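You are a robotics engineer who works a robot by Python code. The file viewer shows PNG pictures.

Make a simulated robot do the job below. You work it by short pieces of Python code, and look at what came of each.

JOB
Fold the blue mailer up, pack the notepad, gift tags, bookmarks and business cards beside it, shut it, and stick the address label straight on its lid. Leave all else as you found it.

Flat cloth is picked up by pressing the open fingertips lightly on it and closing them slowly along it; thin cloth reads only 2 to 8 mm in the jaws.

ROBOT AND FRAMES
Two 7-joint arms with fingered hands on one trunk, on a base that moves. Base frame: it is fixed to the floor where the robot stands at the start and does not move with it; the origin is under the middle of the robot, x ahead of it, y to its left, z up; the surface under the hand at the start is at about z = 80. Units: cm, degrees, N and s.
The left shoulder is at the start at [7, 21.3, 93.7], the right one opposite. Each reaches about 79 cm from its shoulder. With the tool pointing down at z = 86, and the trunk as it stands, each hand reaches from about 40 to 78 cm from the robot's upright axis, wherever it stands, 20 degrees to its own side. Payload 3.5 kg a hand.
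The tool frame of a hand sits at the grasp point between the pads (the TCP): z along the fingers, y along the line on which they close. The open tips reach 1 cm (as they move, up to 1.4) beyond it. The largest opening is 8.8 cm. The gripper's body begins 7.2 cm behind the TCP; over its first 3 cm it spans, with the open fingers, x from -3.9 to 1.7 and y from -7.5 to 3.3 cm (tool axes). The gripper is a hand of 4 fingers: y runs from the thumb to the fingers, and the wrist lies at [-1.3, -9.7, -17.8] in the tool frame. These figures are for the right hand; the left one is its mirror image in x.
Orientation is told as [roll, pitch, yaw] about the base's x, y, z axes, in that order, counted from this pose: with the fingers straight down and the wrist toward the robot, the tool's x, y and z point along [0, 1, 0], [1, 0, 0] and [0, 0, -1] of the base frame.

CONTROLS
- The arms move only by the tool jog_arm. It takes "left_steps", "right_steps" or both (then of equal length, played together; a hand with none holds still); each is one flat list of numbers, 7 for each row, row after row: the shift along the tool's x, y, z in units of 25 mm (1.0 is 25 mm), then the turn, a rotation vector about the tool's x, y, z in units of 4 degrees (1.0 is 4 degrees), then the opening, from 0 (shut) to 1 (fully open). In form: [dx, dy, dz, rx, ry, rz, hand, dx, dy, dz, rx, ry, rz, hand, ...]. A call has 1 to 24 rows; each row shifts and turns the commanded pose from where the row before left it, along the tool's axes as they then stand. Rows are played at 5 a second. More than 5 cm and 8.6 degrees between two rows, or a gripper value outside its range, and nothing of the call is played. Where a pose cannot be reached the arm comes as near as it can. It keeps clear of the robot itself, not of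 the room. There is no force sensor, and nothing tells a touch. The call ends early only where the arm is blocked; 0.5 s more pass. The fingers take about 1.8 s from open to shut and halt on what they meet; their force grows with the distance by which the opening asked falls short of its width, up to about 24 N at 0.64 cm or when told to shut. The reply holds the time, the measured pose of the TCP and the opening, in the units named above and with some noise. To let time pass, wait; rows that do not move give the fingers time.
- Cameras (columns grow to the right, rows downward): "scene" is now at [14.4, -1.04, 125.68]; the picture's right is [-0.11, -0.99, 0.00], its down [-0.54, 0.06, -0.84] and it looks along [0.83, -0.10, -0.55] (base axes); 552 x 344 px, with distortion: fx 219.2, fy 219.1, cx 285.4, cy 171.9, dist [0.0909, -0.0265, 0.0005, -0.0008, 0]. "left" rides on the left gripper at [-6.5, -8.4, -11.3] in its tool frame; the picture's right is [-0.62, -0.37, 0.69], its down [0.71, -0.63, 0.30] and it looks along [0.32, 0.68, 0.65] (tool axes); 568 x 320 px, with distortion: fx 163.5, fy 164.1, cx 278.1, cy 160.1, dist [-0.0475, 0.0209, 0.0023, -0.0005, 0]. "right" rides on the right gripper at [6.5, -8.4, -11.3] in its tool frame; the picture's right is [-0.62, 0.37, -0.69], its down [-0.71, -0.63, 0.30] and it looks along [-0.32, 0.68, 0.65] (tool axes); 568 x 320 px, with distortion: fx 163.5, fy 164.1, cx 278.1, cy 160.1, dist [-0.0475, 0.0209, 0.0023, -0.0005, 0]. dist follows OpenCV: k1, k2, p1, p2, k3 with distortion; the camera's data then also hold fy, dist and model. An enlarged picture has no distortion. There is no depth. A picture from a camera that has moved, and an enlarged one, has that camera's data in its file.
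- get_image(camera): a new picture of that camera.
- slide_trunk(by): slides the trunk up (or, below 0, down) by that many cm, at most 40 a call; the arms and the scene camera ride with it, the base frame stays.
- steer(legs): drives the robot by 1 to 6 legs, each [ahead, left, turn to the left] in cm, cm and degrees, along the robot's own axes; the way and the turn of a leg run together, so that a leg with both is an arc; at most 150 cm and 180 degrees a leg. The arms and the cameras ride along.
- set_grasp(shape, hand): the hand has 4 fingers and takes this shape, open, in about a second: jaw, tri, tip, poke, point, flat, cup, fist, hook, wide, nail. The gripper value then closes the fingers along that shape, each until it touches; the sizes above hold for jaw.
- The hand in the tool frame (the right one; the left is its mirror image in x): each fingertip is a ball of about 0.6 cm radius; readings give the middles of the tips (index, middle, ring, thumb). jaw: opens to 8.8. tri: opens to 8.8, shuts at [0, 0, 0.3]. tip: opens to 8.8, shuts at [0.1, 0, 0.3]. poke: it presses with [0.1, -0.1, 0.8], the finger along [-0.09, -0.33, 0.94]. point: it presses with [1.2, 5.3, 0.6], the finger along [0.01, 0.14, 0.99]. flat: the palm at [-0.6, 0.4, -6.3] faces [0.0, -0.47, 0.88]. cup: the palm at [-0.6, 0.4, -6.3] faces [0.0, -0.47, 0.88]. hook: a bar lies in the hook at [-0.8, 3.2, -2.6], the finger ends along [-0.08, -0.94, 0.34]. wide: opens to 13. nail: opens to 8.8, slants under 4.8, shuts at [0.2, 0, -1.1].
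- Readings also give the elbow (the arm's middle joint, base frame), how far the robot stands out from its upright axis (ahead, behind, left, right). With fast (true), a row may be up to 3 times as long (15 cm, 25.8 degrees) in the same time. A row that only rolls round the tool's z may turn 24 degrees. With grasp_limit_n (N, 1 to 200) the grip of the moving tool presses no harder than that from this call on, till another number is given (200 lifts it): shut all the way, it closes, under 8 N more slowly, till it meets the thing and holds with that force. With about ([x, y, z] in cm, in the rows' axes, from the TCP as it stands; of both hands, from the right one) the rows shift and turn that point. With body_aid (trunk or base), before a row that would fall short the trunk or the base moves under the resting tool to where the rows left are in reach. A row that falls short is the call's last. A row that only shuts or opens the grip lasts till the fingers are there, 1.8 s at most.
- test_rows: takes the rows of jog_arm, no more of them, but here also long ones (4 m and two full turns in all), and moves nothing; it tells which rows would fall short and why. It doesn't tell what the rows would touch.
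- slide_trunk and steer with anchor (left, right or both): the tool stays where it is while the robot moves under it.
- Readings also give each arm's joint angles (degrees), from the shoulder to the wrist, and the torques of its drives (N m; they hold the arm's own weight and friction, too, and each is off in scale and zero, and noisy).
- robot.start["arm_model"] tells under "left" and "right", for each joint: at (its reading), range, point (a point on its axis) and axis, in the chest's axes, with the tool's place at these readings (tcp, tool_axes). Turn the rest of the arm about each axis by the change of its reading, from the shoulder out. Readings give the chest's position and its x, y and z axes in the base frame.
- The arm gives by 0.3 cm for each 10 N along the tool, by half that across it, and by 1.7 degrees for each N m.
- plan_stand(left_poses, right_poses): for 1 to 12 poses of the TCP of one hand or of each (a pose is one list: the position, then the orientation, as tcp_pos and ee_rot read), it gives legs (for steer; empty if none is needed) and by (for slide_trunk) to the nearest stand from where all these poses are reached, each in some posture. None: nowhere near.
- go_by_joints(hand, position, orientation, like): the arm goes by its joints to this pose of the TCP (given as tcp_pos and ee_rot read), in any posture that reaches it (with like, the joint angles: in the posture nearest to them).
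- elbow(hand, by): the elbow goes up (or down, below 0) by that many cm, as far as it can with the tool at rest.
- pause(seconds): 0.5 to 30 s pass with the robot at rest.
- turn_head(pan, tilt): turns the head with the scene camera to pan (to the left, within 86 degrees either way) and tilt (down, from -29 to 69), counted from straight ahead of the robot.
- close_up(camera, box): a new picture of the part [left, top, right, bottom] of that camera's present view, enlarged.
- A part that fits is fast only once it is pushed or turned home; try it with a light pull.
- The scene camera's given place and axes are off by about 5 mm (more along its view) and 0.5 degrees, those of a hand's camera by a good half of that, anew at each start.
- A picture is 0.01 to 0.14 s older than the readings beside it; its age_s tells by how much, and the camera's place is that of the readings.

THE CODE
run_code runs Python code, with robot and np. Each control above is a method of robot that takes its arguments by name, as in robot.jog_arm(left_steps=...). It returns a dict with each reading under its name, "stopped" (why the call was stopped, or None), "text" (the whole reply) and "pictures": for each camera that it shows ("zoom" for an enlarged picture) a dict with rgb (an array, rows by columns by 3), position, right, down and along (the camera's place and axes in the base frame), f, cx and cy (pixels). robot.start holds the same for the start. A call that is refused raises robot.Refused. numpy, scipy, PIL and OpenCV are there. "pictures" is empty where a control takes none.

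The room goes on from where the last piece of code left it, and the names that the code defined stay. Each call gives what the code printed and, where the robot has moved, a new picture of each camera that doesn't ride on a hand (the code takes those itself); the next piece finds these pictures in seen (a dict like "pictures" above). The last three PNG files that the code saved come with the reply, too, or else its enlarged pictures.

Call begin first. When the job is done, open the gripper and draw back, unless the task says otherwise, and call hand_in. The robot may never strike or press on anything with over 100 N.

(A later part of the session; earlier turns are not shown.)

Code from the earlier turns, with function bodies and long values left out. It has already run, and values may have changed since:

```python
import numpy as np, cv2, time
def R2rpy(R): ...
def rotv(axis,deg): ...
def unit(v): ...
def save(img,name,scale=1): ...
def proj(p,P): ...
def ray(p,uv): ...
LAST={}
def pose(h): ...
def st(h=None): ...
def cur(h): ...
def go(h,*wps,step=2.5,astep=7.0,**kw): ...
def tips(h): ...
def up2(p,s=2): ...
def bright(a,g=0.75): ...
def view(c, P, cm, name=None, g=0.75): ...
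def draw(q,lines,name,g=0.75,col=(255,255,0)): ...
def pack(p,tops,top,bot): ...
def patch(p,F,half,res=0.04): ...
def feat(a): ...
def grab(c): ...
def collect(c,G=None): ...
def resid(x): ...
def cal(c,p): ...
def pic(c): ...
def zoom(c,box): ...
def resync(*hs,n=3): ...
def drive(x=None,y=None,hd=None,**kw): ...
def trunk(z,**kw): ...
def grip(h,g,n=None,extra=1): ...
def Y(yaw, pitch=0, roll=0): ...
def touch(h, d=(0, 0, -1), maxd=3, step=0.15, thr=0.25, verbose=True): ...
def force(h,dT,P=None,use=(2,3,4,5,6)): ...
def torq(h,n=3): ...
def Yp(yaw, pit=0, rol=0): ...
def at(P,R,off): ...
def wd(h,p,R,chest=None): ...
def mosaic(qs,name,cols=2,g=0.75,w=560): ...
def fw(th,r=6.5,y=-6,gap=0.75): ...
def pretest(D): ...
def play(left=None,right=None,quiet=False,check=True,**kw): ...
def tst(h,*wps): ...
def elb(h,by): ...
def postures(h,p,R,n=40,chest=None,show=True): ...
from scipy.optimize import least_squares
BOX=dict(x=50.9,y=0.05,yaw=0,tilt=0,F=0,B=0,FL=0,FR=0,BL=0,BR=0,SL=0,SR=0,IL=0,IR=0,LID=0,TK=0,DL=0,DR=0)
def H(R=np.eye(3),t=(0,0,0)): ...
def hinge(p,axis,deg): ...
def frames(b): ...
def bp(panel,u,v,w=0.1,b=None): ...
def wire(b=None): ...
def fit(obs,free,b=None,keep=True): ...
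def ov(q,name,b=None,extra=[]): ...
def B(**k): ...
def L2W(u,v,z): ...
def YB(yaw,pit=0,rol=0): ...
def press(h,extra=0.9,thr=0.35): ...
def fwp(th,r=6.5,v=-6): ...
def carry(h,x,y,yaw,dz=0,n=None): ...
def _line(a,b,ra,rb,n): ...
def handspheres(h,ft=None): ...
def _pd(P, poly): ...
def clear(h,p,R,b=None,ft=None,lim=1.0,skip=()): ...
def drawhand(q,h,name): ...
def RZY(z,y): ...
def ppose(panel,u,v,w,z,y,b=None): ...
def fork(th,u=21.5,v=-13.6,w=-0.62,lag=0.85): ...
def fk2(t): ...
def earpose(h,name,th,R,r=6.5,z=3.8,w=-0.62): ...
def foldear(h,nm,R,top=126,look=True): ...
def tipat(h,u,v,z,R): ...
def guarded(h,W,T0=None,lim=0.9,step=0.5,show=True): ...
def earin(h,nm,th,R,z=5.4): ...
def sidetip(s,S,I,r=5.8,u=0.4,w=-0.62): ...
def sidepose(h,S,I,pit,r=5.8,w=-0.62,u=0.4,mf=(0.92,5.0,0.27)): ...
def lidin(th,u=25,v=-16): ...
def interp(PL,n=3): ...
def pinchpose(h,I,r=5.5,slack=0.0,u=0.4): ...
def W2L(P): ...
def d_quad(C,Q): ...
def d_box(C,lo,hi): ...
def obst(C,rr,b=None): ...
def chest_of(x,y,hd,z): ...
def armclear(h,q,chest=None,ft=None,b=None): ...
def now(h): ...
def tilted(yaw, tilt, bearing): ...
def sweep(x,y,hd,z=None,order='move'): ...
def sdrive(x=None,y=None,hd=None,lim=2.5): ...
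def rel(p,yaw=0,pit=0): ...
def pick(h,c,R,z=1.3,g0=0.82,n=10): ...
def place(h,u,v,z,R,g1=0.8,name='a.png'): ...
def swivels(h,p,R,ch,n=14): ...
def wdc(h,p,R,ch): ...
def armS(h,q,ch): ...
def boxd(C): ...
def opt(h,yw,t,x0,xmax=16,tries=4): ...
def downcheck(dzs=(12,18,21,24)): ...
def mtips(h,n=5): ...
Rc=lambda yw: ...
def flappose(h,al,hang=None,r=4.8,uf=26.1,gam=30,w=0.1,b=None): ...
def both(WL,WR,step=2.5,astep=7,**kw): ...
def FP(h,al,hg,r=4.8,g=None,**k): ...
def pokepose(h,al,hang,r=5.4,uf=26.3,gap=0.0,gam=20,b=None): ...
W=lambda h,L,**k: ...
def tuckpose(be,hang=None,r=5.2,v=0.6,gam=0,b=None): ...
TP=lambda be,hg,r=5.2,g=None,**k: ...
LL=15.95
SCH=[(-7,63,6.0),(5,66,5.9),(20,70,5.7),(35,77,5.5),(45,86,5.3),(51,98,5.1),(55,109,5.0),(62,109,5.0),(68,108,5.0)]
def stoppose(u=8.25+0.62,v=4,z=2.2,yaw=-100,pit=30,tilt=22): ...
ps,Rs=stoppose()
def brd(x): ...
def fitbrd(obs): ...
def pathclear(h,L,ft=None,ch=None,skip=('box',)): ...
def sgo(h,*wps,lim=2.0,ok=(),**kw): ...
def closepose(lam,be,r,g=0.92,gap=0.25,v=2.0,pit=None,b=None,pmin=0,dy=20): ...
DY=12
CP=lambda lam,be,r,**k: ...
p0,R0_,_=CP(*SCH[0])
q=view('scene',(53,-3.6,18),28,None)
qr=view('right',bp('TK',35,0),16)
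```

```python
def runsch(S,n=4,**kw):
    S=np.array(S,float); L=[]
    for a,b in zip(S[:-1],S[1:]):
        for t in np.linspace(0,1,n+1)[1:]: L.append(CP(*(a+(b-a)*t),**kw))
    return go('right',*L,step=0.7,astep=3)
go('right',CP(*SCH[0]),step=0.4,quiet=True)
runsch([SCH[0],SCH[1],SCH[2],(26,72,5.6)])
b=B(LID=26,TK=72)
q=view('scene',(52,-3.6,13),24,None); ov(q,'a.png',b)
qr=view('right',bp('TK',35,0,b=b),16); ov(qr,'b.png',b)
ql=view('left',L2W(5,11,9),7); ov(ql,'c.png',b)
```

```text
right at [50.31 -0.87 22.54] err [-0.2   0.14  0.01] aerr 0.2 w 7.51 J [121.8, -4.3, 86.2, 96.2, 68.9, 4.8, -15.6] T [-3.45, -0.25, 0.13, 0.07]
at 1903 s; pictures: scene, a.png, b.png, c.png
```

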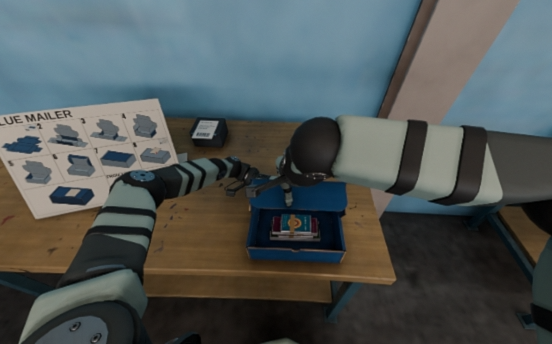

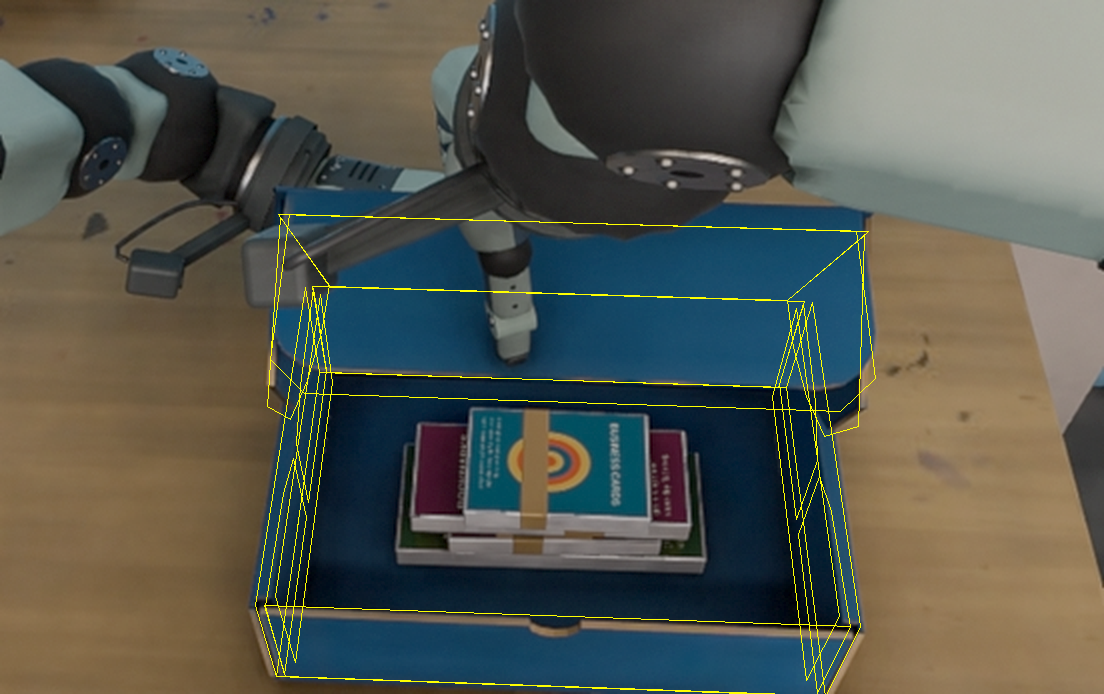

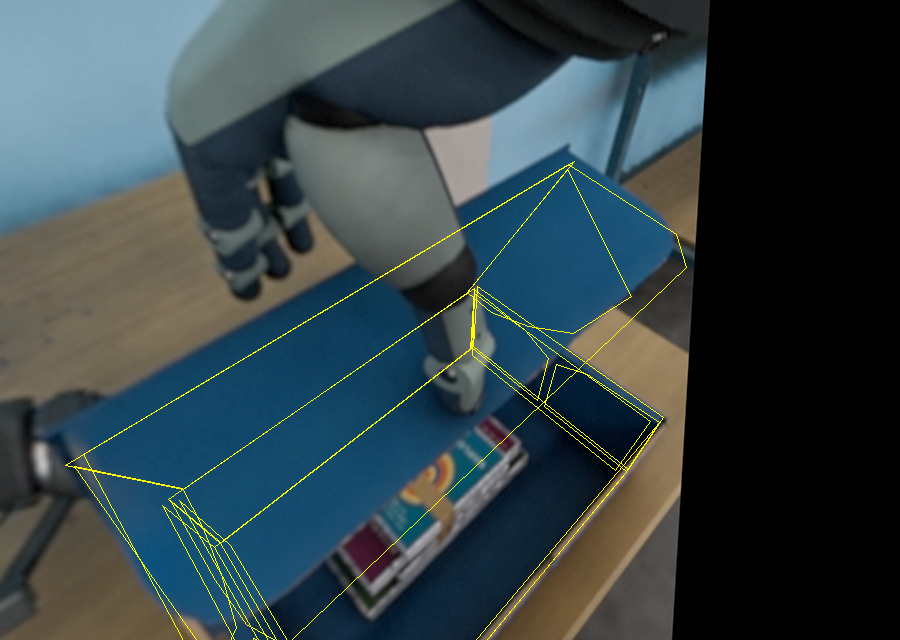

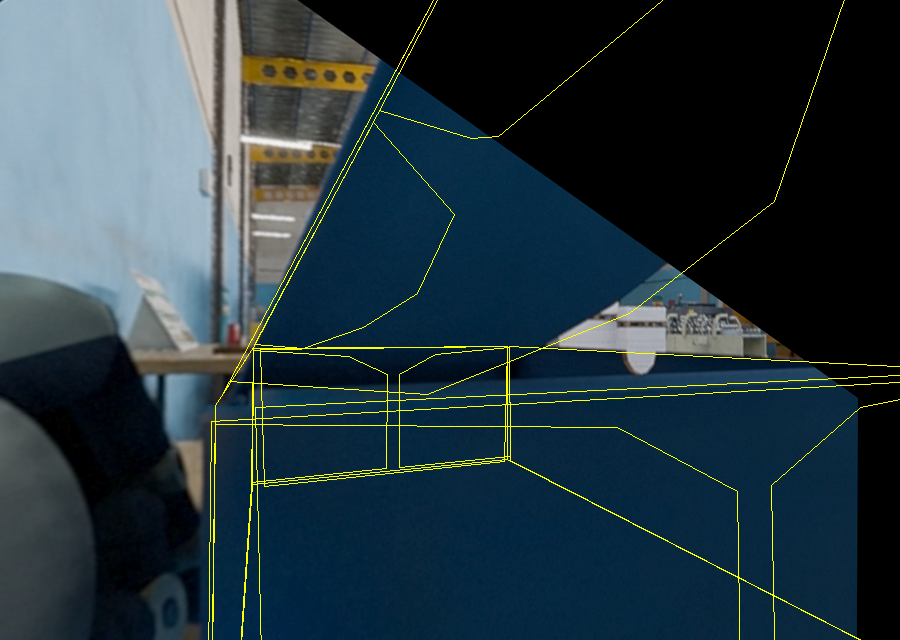

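```python
BOX.update(LID=22,TK=74)
fit([(q,'LID',32.2,11.5,(276,188)),(q,'LID',32.2,-11.5,(872,207)),(qr,'LID',32.2,-11.5,(568,146)),(qr,'LID',32.2,11.5,(50,432)),(q,'TK',39.3,0,(565,380))],['LID','TK'])
ql=view('left',L2W(5,11,9),6,None); save(bright(ql['rgb'],0.45),'c.png')
q1=view('scene',L2W(2,-11.5,10),9,None); q2=view('scene',L2W(2,11.5,10),9,None); mosaic([q2,q1],'b.png',g=0.6)
for s,g in (((26,73,5.4),0.7),((35,77,5.3),0.76),((45,86,5.2),0.85),((51,98,5.1),0.9),((55,109,5),0.92),((62,109,5),0.92),((68,108,5),0.92)):
    p,R,pit,gp=closepose(*s,g=g,gap=0,pmin=-25,dy=DY); ft=np.array([[0.5,1,0.3],[-0.9,1,0.3],[-2.3,1,0.05],[0,-1,0.25]])*[1,(1.1+8.9*g)/2,1]
    b=B(LID=s[0],TK=s[1]); T=frames(b)['LID']; print(s,p.round(1),pit,'finger s',(((p+ft[:3]@R.T)-T[:3,3])@T[:3,0]-16.1).round(1),clear('right',p,R,b,ft=ft,lim=0.8))
```

```text
{'LID': 22.75, 'TK': 77.78} res [ 1.9  0.9  3.5 15.5  6.6]
(26, 73, 5.4) [49.7 -1.2 21.8] -9.75 finger s [14.  13.9 14. ] {'LID:middle': 0.3, 'LID:ring': 0.7, 'LID:index': 0.0, 'TK:thumb': 0.2}
(35, 77, 5.3) [48.1 -1.2 19.6] -5.25 finger s [12.9 12.7 12.7] {'LID:middle': 0.3, 'LID:ring': 0.7, 'LID:index': 0.0, 'TK:thumb': 0.2}
(45, 86, 5.2) [47.2 -1.2 16.7] 0.0 finger s [11.1 10.9 10.9] {'LID:middle': 0.2, 'LID:ring': 0.6, 'LID:index': 0.0, 'TK:thumb': 0.2}
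(51, 98, 5.1) [47.4 -1.1 14.5] 3.25 finger s [9.4 9.2 9.1] {'LID:middle': 0.2, 'LID:ring': 0.6, 'LID:index': 0.0, 'TK:thumb': 0.2}
(55, 109, 5) [48.  -1.1 13.2] 4.75 finger s [8.1 7.9 7.8] {'LID:middle': 0.2, 'LID:ring': 0.6, 'LID:index': 0.0, 'TK:thumb': 0.2}
(62, 109, 5) [47.4 -1.1 11.8] 11.25 finger s [8.1 7.8 7.7] {'LID:middle': 0.1, 'LID:ring': 0.5, 'LID:index': 0.0, 'TK:thumb': 0.2}
(68, 108, 5) [47.  -1.1 10.7] 17.25 finger s [8.2 7.9 7.8] {'F:thumb': 0.5, 'LID:middle': 0.1, 'LID:ring': 0.4, 'LID:index': 0.0, 'TK:thumb': 0.2}
at 1903 s; pictures: c.png, b.png
```

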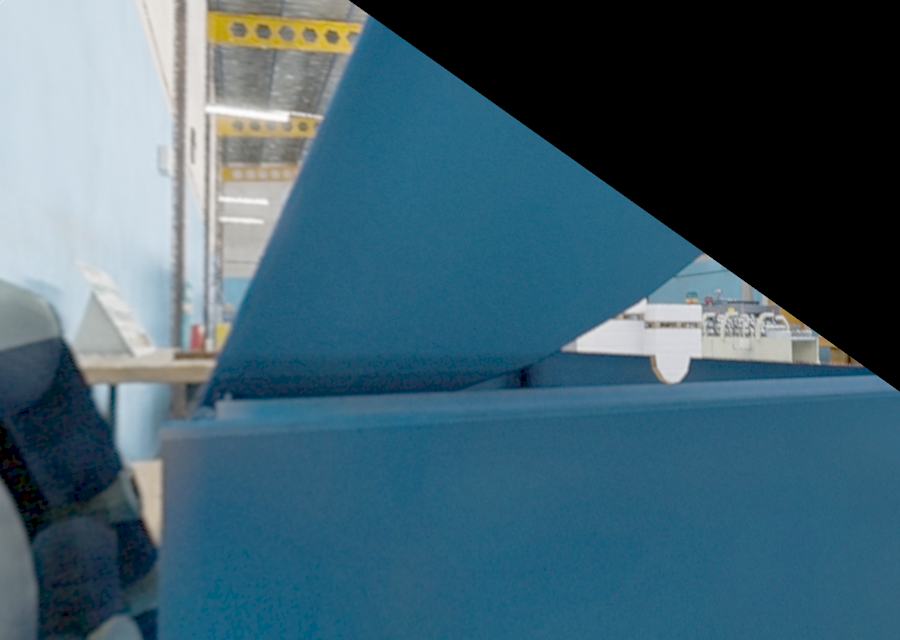

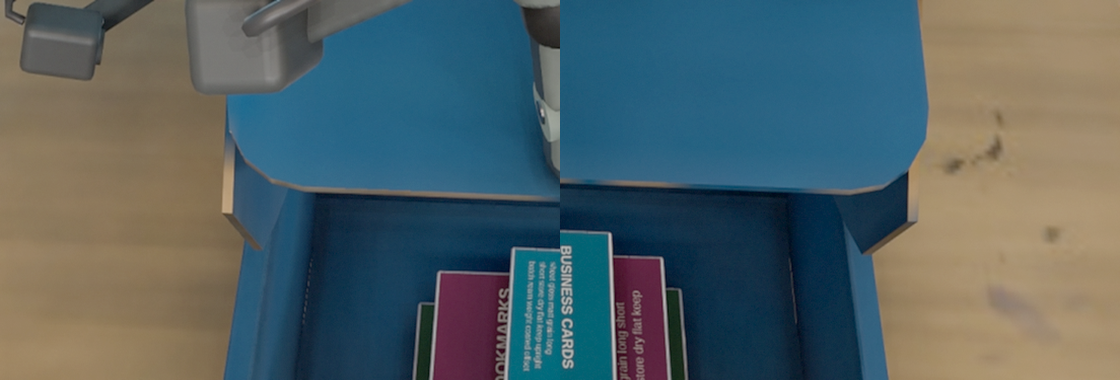

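```python
def CP2(lam,be,r,g,gap=0.0,pit=None):
    p,R,pt,gp=closepose(lam,be,r,g=g,gap=gap,pmin=-25,dy=DY,pit=pit); return (p,R,g)
L=[CP2(26,72+t,5.6-0.2*t,0.92-0.22*t,pit=-9.75*t) for t in np.linspace(0,1,9)[1:]]
play(right=L+[L[-1]],grasp_limit_n=20); print(LAST['right_fingertips'])
def runsch(S,n=4):
    S=np.array(S,float); L=[]
    for a,b in zip(S[:-1],S[1:]):
        for t in np.linspace(0,1,n+1)[1:]: L.append(CP2(*(a+(b-a)*t)))
    return go('right',*L,step=0.7,astep=3)
runsch([(26,73,5.4,0.7),(35,77,5.3,0.7),(40,81,5.2,0.7)])
b=B(LID=40,TK=81)
q=view('scene',(51,-3.6,12),24,None); ov(q,'a.png',b)
qr=view('right',bp('TK',35,0,b=b),16); ov(qr,'b.png',b)
q1=view('scene',L2W(0,-11.5,10),9,None); q2=view('scene',L2W(0,11.5,10),9,None); mosaic([q2,q1],'c.png',g=0.6)
```

```text
right at [49.58 -1.03 21.89] err [-0.17  0.2   0.05] aerr 0.3 w 6.23 J [122.5, -7.3, 84.6, 88.1, 70.1, -7.2, -20.2] T [-3.58, 0.03, 0.02, -0.03]
[[0.58, 3.63, 0.41], [-0.89, 3.59, 0.42], [-2.31, 3.3, 0.0], [0.13, -3.26, 0.35]]
right at [46.74 -1.08 18.8 ] err [-0.33  0.22  0.08] aerr 0.2 w 6.27 J [121.2, -3.6, 83.1, 111.7, 67.9, 16.3, -2.0] T [-3.02, 0.12, 0.29, 0.04]
at 1908 s; pictures: scene, a.png, b.png, c.png
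```

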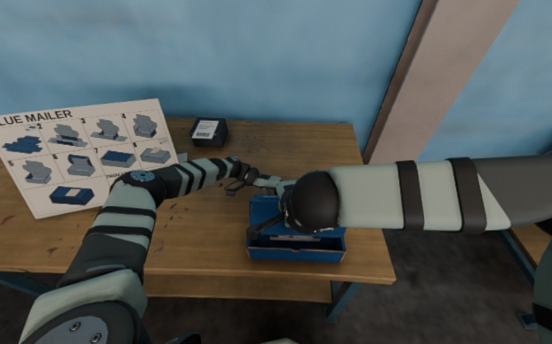

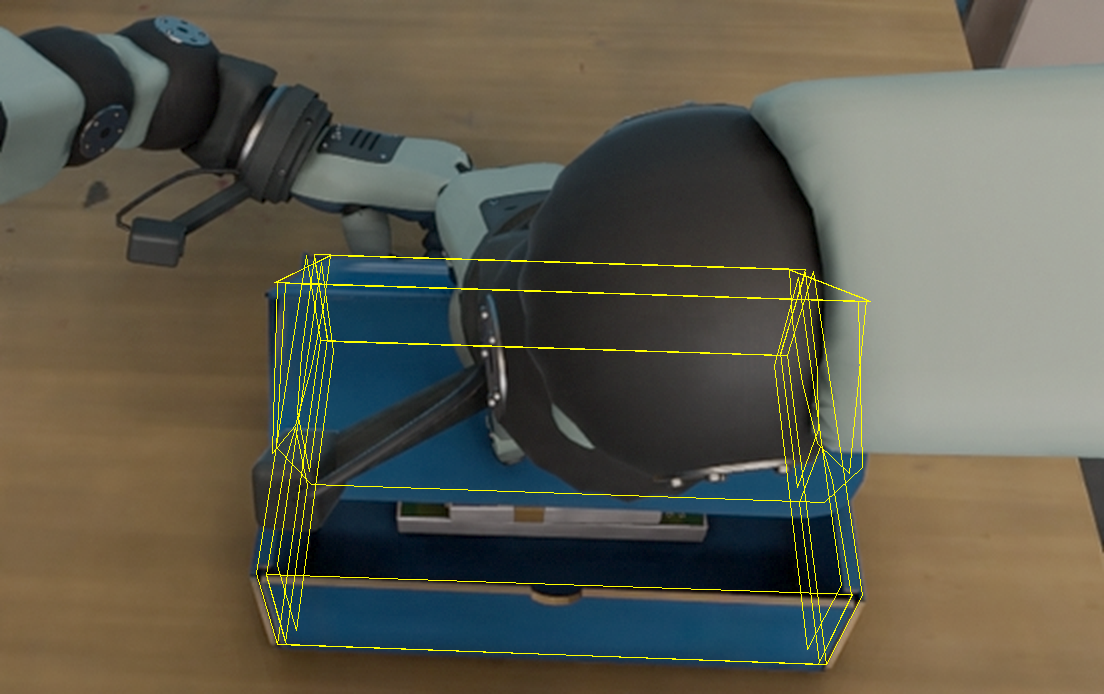

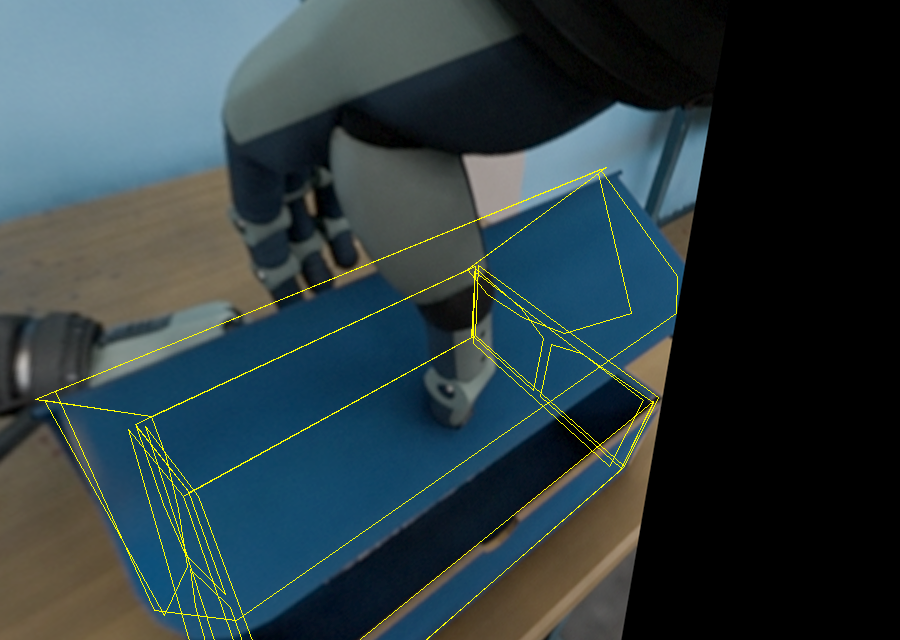

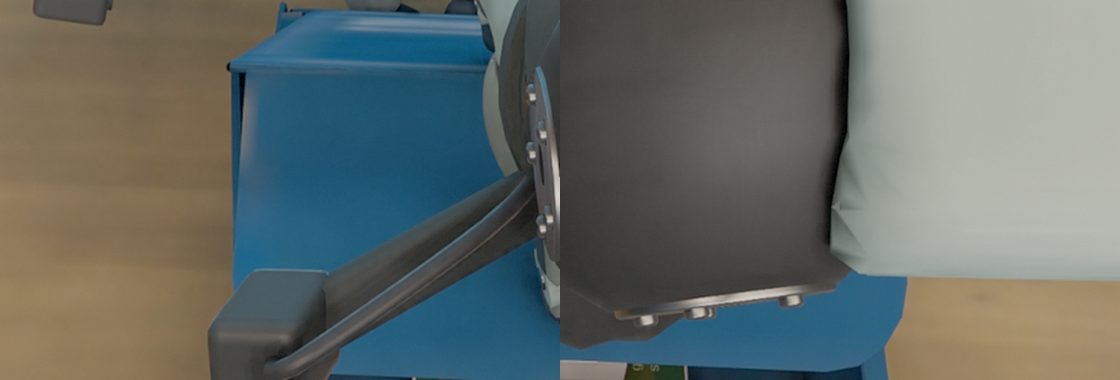

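```python
runsch([(40,81,5.2,0.7),(44,90,5.2,0.75),(47,100,5.1,0.8),(51,110,5.0,0.85)],n=5)
print(LAST['right_fingertips'],torq('left'))
b=B(LID=51,TK=110)
q=view('scene',(49,-3.6,10),22,None); ov(q,'a.png',b)
qr=view('right',L2W(-7,2,9),14); ov(qr,'b.png',b)
ql=view('left',L2W(0,11,9),12,None); save(bright(ql['rgb'],0.55),'c.png')
```

```text
right at [47.91 -1.11 13.96] err [-0.19  0.03 -0.14] aerr 0.3 w 7.55 J [116.1, -6.3, 77.0, 108.8, 63.8, 21.5, -4.2] T [-3.5, -0.04, 0.57, 0.1]
[[0.47, 4.38, 0.37], [-0.9, 4.34, 0.36], [-2.31, 4.3, 0.01], [-0.06, -4.52, 0.18]] [13.53  2.58  4.58 -0.85 -0.63 -0.64  0.06]
at 1913 s; pictures: scene, a.png, b.png, c.png
```

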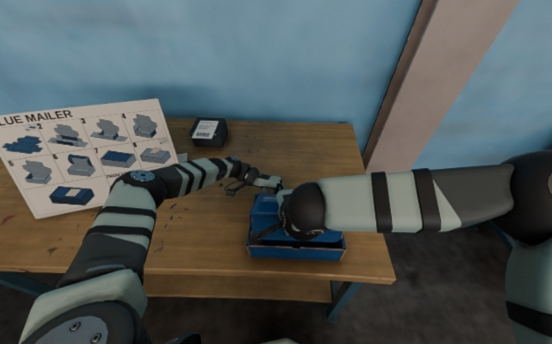

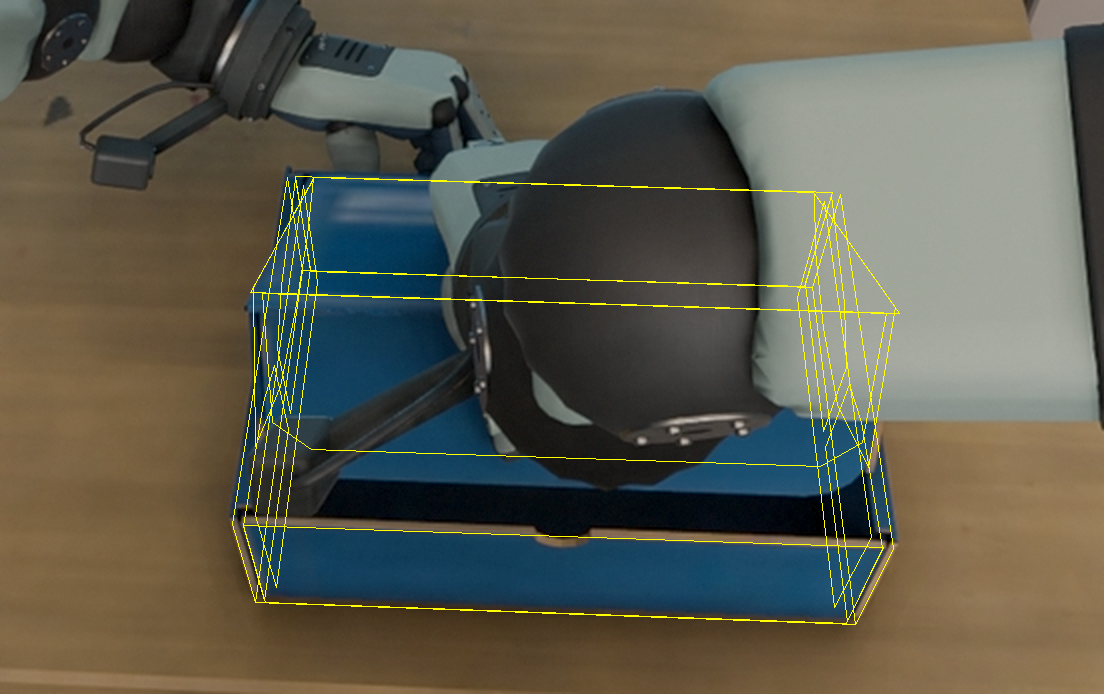

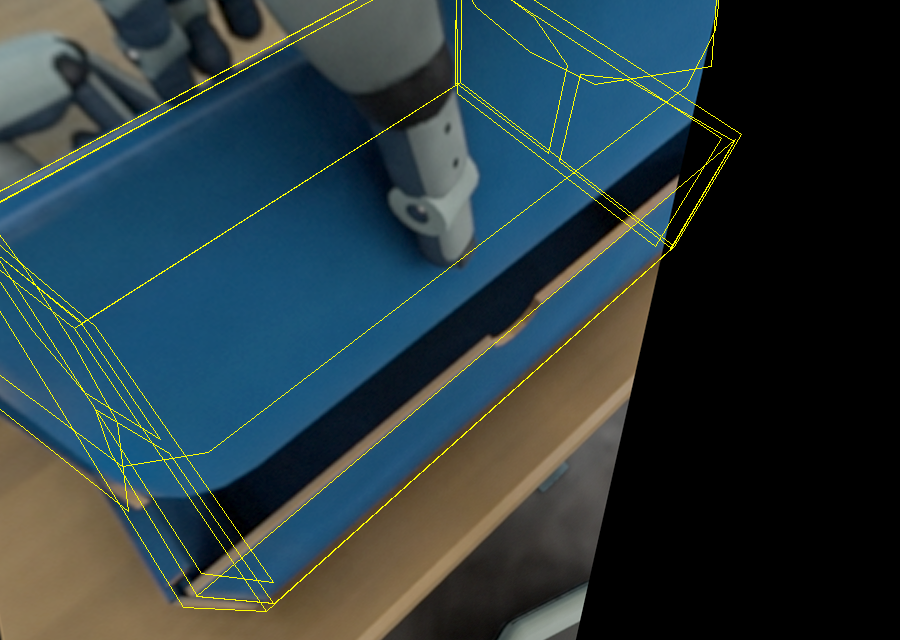

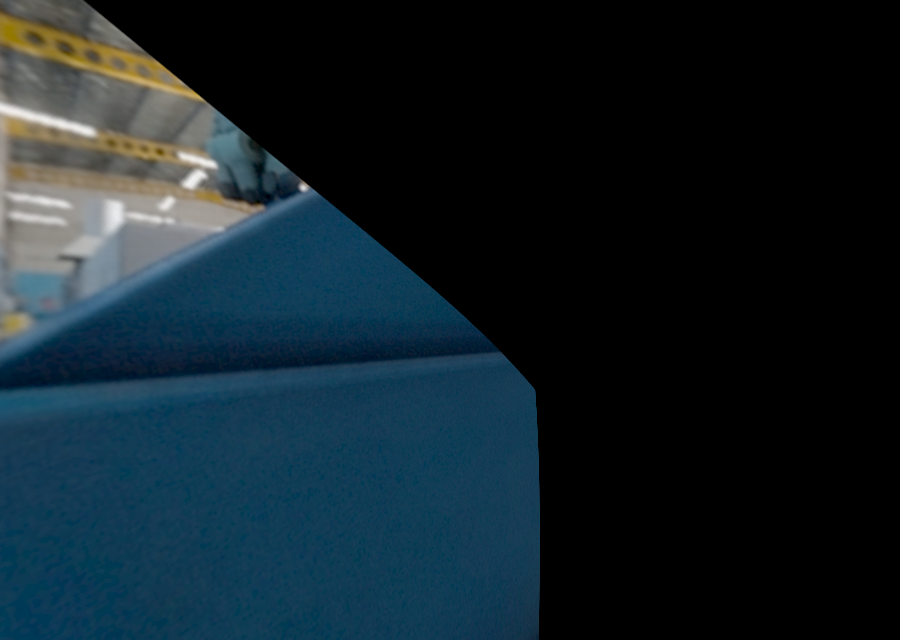

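```python
def fitl(obs,lines,free,b=None,keep=True):
    b=dict(b or BOX)
    def res(x):
        c=dict(b); c.update(zip(free,x)); f=frames(c); r=[]
        for q_,k,u,v,px in obs: r+=list(proj(q_,(f[k]@[u,v,0.1,1])[:3])[0]-np.array(px))
        for q_,k,u,w,px in lines:
            A=(f[k]@[u,-8,w,1])[:3]; Bv=(f[k]@[u,8,w,1])[:3]; n=unit(np.cross(A-q_['position'],Bv-q_['position'])); r.append(ray(q_,px)[0]@n*q_['f'])
        return np.array(r)
    s=least_squares(res,[b[k] for k in free]); b.update(zip(free,[round(float(v),2) for v in s.x])); print({k:b[k] for k in free},s.fun.round(1))
    if keep: BOX.update(b)
    return b
BOX.update(LID=55,TK=105)
fitl([(q,'SL',-8.2,20.4,(234,514)),(q,'SR',-8.2,-20.4,(897,539)),(q,'LID',32.2,11.5,(245,307))],
     [(q,'TK',39.3,0,(400,482)),(q,'TK',39.3,0,(750,494)),(qr,'TK',39.3,0,(300,435)),(qr,'TK',39.3,0,(620,180)),(qr,'F',-16,0.1,(300,497)),(qr,'F',-16,0.1,(620,232)),(q,'F',-16,0.1,(400,526)),(q,'F',-16,0.1,(750,538))],['x','y','yaw','LID','TK'])
print('tip',W2L(bp('TK',39.3,0,0)),'wall top',W2L(bp('F',-16,0,0.1)),'hinge',W2L(bp('LID',16.1,0)),'thumb',W2L(tips('right')[3]),'index',W2L(tips('right')[0]))
def line3(obs):
    # point on a v-parallel line from two views
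    A=[];c=[]; ev=rotv([0,0,1],BOX['yaw'])@[0,1,0]
    for q_,px in obs: n=unit(np.cross(ray(q_,px)[0],ev)); A.append(n); c.append(n@q_['position'])
    A.append(ev); c.append(ev@L2W(0,0,0)); return W2L(np.linalg.lstsq(np.array(A),np.array(c),rcond=None)[0])
print(line3([(q,(560,488)),(qr,(450,315))]),line3([(q,(500,529)),(qr,(430,388))]))
```

```text
{'x': 50.74, 'y': -4.03, 'yaw': 1.15, 'LID': 53.44, 'TK': 100.24} [ 0.9  3.7 -3.1  2.9  1.8 -0.1 -0.1  0.6 -0.2 -0.2 -0.5 -2.4 -1.9 -1.1]
tip [-7.86 -0.   10.82] wall top [-8.2  0.   7.9] hinge [ 8.2 -0.   8. ] thumb [-7.13  2.05 13.32] index [ 1.26  4.36 13.92]
[-7.77  0.   10.61] [-8.1   0.    7.52]
at 1913 s; pictures: none, as the robot has not moved
```

```python
runsch([(52,106,4.9,0.85),(53,112,4.9,0.85),(58,112,4.9,0.85)],n=4)
q=view('scene',(47,-3.6,9),20,'a.png')
qr=view('right',L2W(-7,2,8),12,'b.png')
print(W2L(tips('right')[3]))
```

```text
right at [47.69 -1.05 12.75] err [-0.24  0.16  0.03] aerr 0.3 w 7.65 J [115.0, -7.2, 74.0, 113.0, 63.1, 31.2, 0.4] T [-2.65, -0.02, 0.41, 0.09]
[-7.41  2.15 11.7 ]
at 1915 s; pictures: scene, a.png, b.png
```

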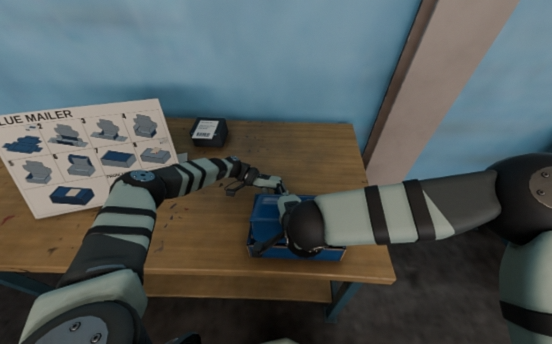

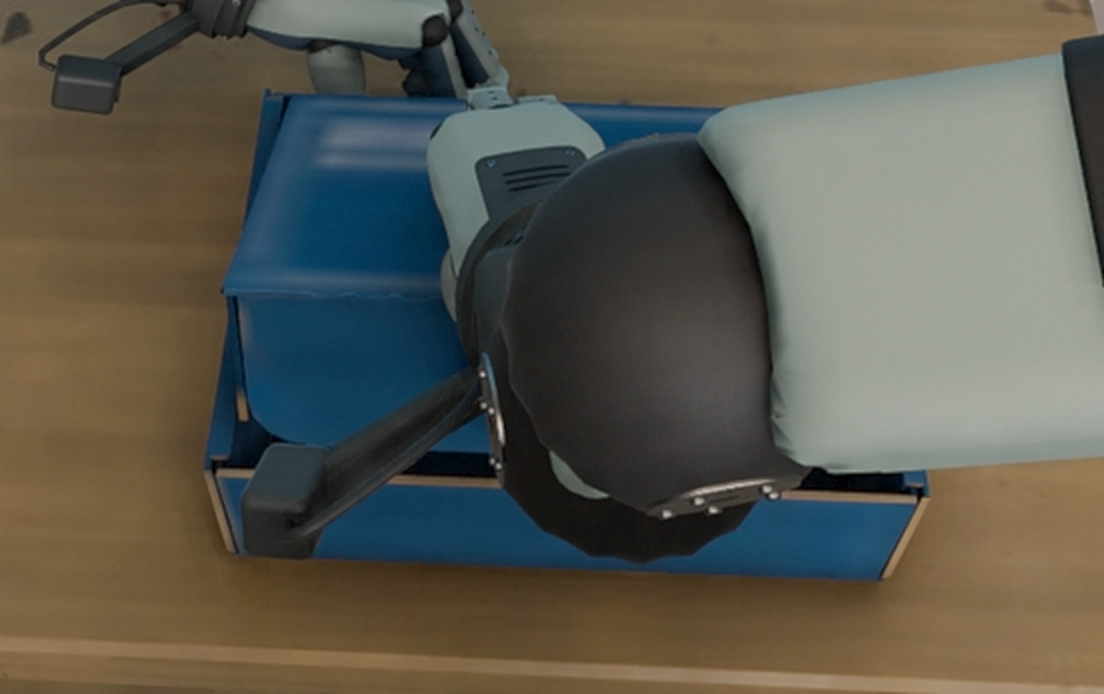

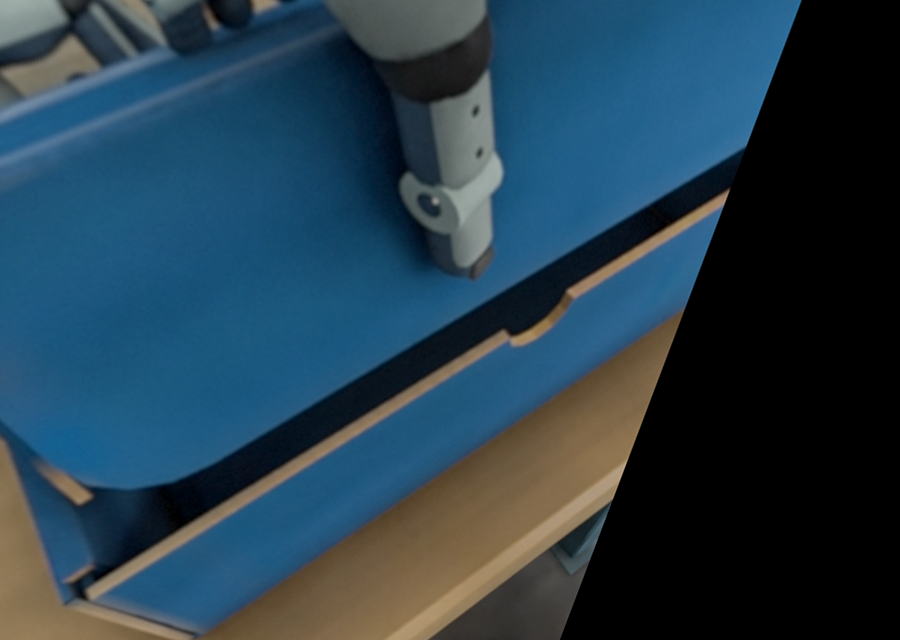

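```python
BOX.update(LID=58,TK=107)
fitl([(q,'SL',-8.2,20.4,(206,466)),(q,'SR',-8.2,-20.4,(930,493)),(q,'LID',32.2,11.5,(222,291))],
     [(q,'TK',39.3,0,(340,447)),(q,'TK',39.3,0,(450,452)),(qr,'TK',39.3,0,(300,414)),(qr,'TK',39.3,0,(700,174)),(qr,'F',-16,0.1,(300,461)),(qr,'F',-16,0.1,(680,226)),(q,'F',-16,0.1,(450,481)),(q,'F',-16,0.1,(850,497))],['x','y','yaw','LID','TK'],keep=True)
t=W2L(bp('TK',39.3,0,0)); print('tip',t,'rho',np.hypot(8.2-t[0],t[2]-8),'thumb',W2L(tips('right')[3]),'index',W2L(tips('right')[0]))
```

```text
{'x': 50.78, 'y': -4.04, 'yaw': 1.11, 'LID': 59.86, 'TK': 104.14} [ 3.1  3.  -4.7  3.   1.3 -0.2 -0.8 -1.6  0.4  1.7  0.6 -0.  -2.6 -3.3]
tip [-7.6  -0.    8.85] rho 15.822420934638297 thumb [-7.45  2.15 11.7 ] index [ 0.9   4.44 13.02]
at 1915 s; pictures: none, as the robot has not moved
```

```python
T0=torq('right')
runsch([(58,112,4.9,0.85),(62,113,4.9,0.85),(67,112,4.9,0.85)],n=5)
print((torq('right')-T0).round(2),W2L(tips('right')[3]))
q=view('scene',(47,-3.6,9),20,'a.png')
qr=view('right',L2W(-7,2,8),12,'b.png')
```

```text
right at [47.23 -1.14 10.95] err [-0.14  0.12  0.01] aerr 0.2 w 7.58 J [113.1, -11.0, 68.8, 117.7, 65.5, 45.9, 9.9] T [-2.76, 0.23, 0.38, -0.06]
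[-0.16 -0.19 -0.3   0.8   0.21  0.01  0.04] [-7.63  2.11  9.15]
at 1922 s; pictures: scene, a.png, b.png
```

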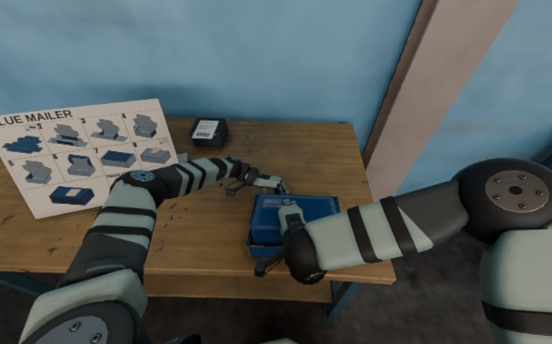

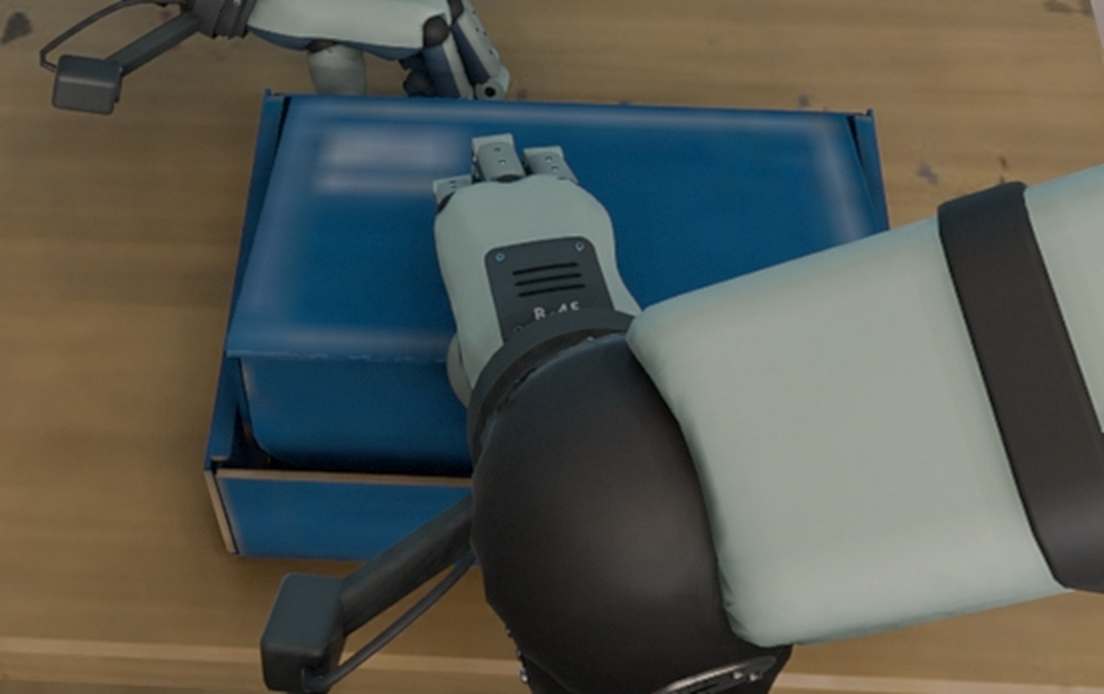

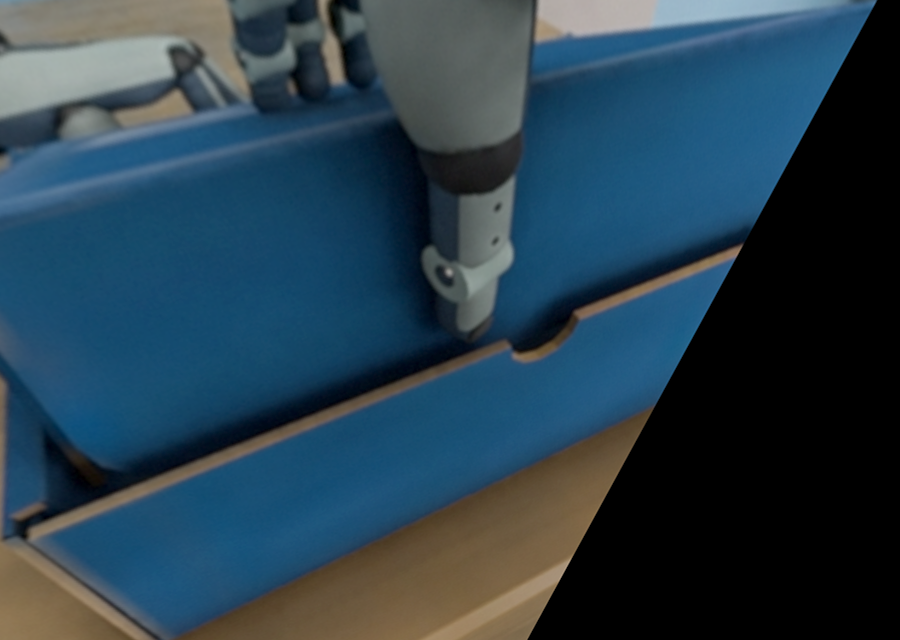

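```python
BOX.update(LID=68.5,TK=104)
T=frames(BOX)['LID']; ti=tips('right'); loc=(ti-T[:3,3])@T[:3,:3]; print(loc.round(2))
p,R,g=cur('right'); hw=(1.1+8.9*g)/2; Pi=p+R@[0.5,hw,0.3]; li=(Pi-T[:3,3])@T[:3,:3]; print(li); pit0=-R2rpy(R)[1]
def lidpose(lam,pit,g,li=li,dy=DY):
    R=Yp(BOX['yaw']+dy,pit); P=bp('LID',li[0],li[1],li[2],B(LID=lam)); return (P-R@[0.5,(1.1+8.9*g)/2,0.3],R,g)
L=[lidpose(68.5,pit0,x) for x in (0.89,0.93,0.97,1.0)]+[lidpose(68.5+1.5*t,pit0+(0-pit0)*t,1.0) for t in np.linspace(0,1,7)[1:]]
play(right=L)
T0=torq('right')
play(right=[lidpose(l,-(l-70)*0.3,1.0) for l in np.arange(71.5,82.1,1.5)])
print((torq('right')-T0).round(2))
q=view('scene',(49,-3.6,8),20,'a.png')
qr=view('right',L2W(-5,2,8),14,'b.png')
```

```text
[[24.78  4.06 -0.48]
 [24.54  2.8  -0.44]
 [24.75  1.44 -0.69]
 [31.25  2.11  4.83]]
[24.58  4.2  -0.87]
right at [46.33 -1.34 12.13] err [-0.17  0.1   0.02] aerr 0.5 w 8.16 J [114.2, -6.6, 76.2, 109.5, 64.3, 19.8, -3.6] T [-2.64, -0.02, 0.32, 0.06]
right at [45.77 -1.39 10.76] err [-0.14  0.06  0.01] aerr 0.3 w 8.58 J [112.8, -7.3, 75.3, 108.0, 63.8, 17.7, -4.5] T [-1.94, 0.07, -0.09, 0.02]
[-0.83 -0.5  -0.79  0.68  0.12 -0.37 -0.03]
at 1932 s; pictures: scene, a.png, b.png
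```

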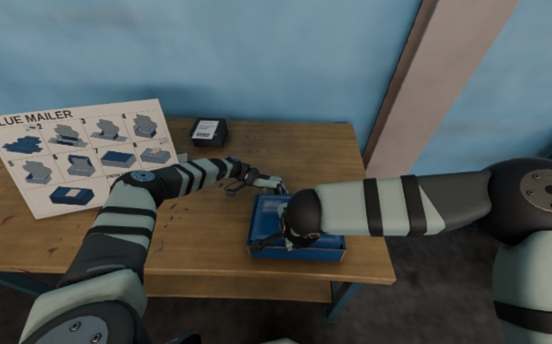

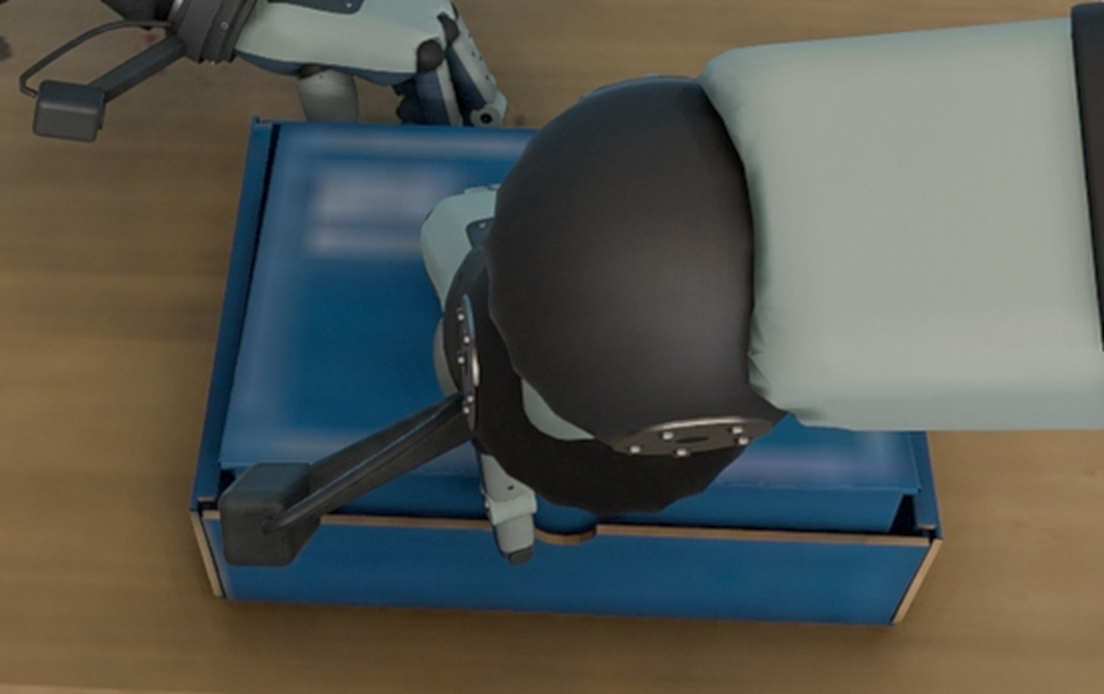

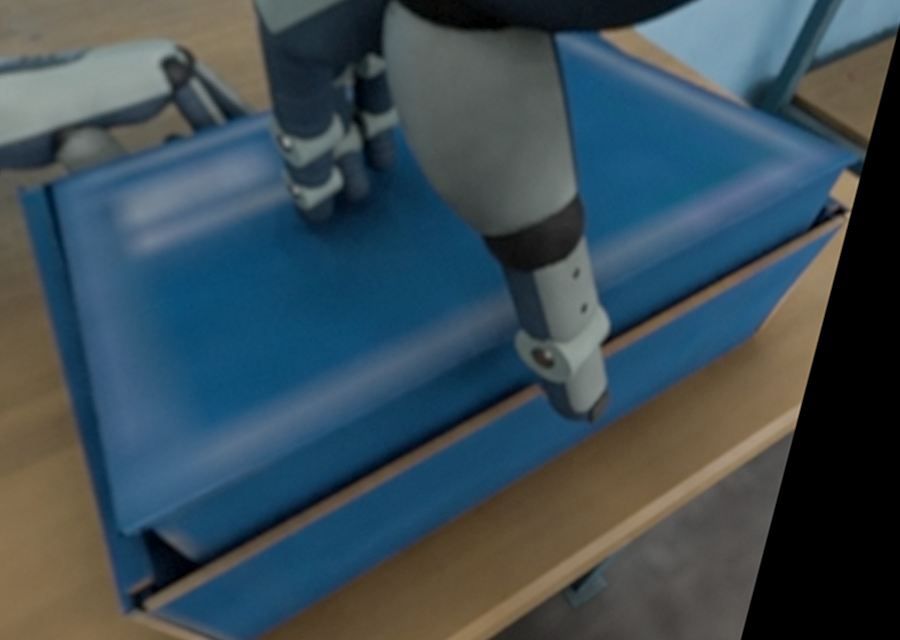

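```python
go('right',(cur('right')[0]+[0,0,4],None,None),step=1.0,quiet=True)
Rp=YB(15,0)
go('right',(L2W(-5.2,0.5,14.5),Rp,0.1),step=1.5); grip('right',0.0,extra=2)
qr=view('right',L2W(-3,0,8),16,None); ov(qr,'b.png',B(LID=82,TK=95))
q=view('scene',(49,-3.6,8),20,'a.png')
```

```text
right at [45.47 -3.53 14.44] err [-0.1   0.11 -0.06] aerr 0.0 w 4.91 J [116.3, 0.1, 78.6, 115.5, 63.9, 18.0, -6.8] T [-2.53, -0.12, 0.33, 0.01]
right w 0.02
at 1936 s; pictures: scene, b.png, a.png
```

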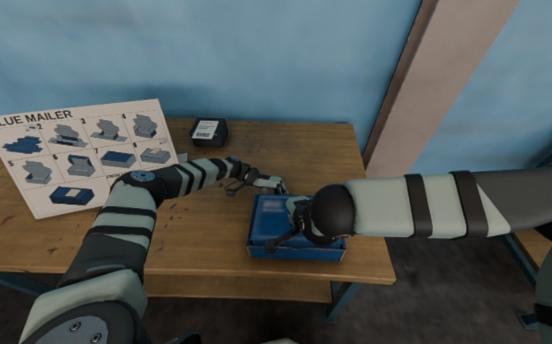

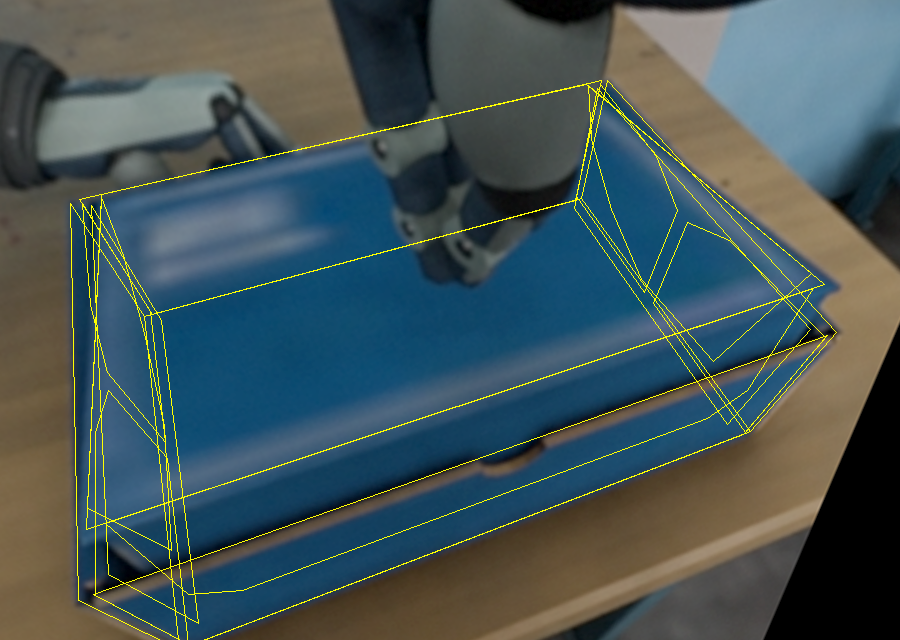

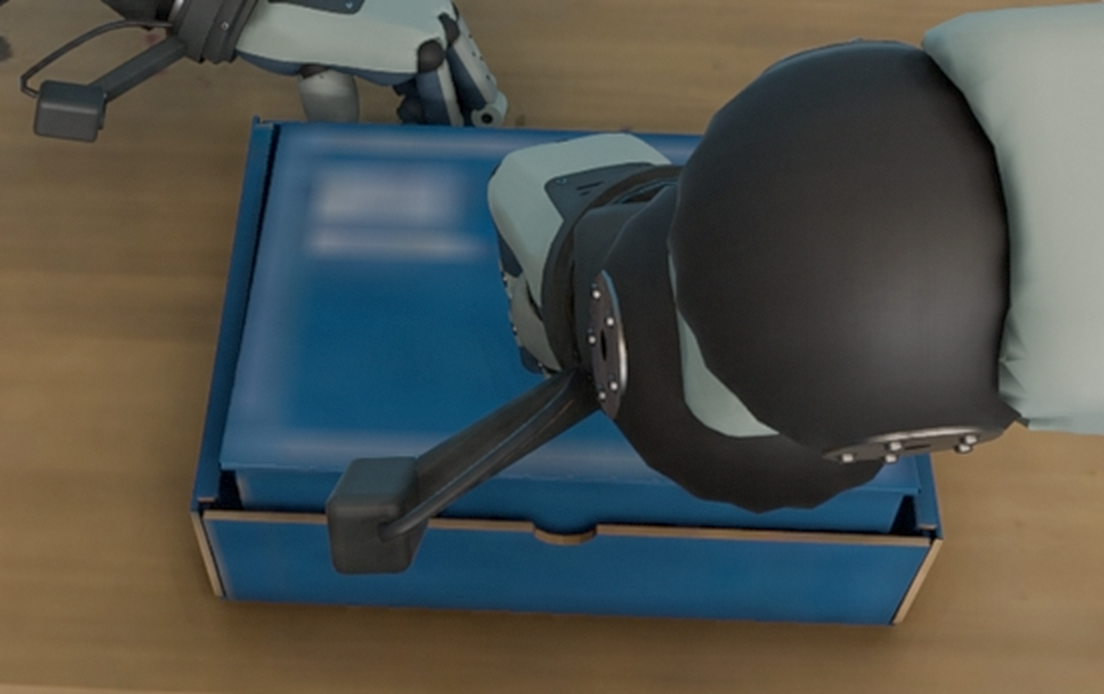

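```python
go('right',(L2W(-5.2,0.5,11.6),Rp,0.0),step=1.0,quiet=True)
T0=torq('right')
for z in (10.8,10.3,9.9,9.6,9.35,9.15,8.95,8.8):
    go('right',(L2W(-5.4,0.5,z),Rp,0.0),step=0.3,quiet=True)
    dT=torq('right',2)-T0; p=pose('right')[0]
    F=force('right',dT,P=p)
    print(z,'z %.2f'%p[2],dT[3:].round(2),np.round(F,1))
    if np.linalg.norm(np.array(F).ravel()[:3])>13: break
qr=view('right',L2W(-4,0,8),16,'b.png')
q=view('scene',(49,-3.6,8),20,'a.png')
```

```text
10.8 z 10.70 [ 0.06 -0.01  0.03 -0.02] [-0.5 -0.2  0.8]
10.3 z 10.20 [ 0.48 -0.03 -0.11  0.01] [0.8 0.  0. ]
9.9 z 9.93 [ 0.27  0.02  0.02 -0.  ] [0.  0.1 0.3]
9.6 z 9.68 [ 0.22  0.01  0.03 -0.02] [-0.   0.   0.1]
9.35 z 9.22 [ 0.44  0.   -0.02 -0.  ] [0.3 0.1 0.1]
9.15 z 9.03 [ 0.42  0.01 -0.05 -0.01] [0.4 0.1 0.2]
8.95 z 8.93 [ 0.45 -0.   -0.05 -0.01] [0.5 0.1 0.1]
8.8 z 8.87 [ 0.88  0.16 -0.26 -0.04] [0.3 0.3 3.1]
at 1967 s; pictures: scene, b.png, a.png
```

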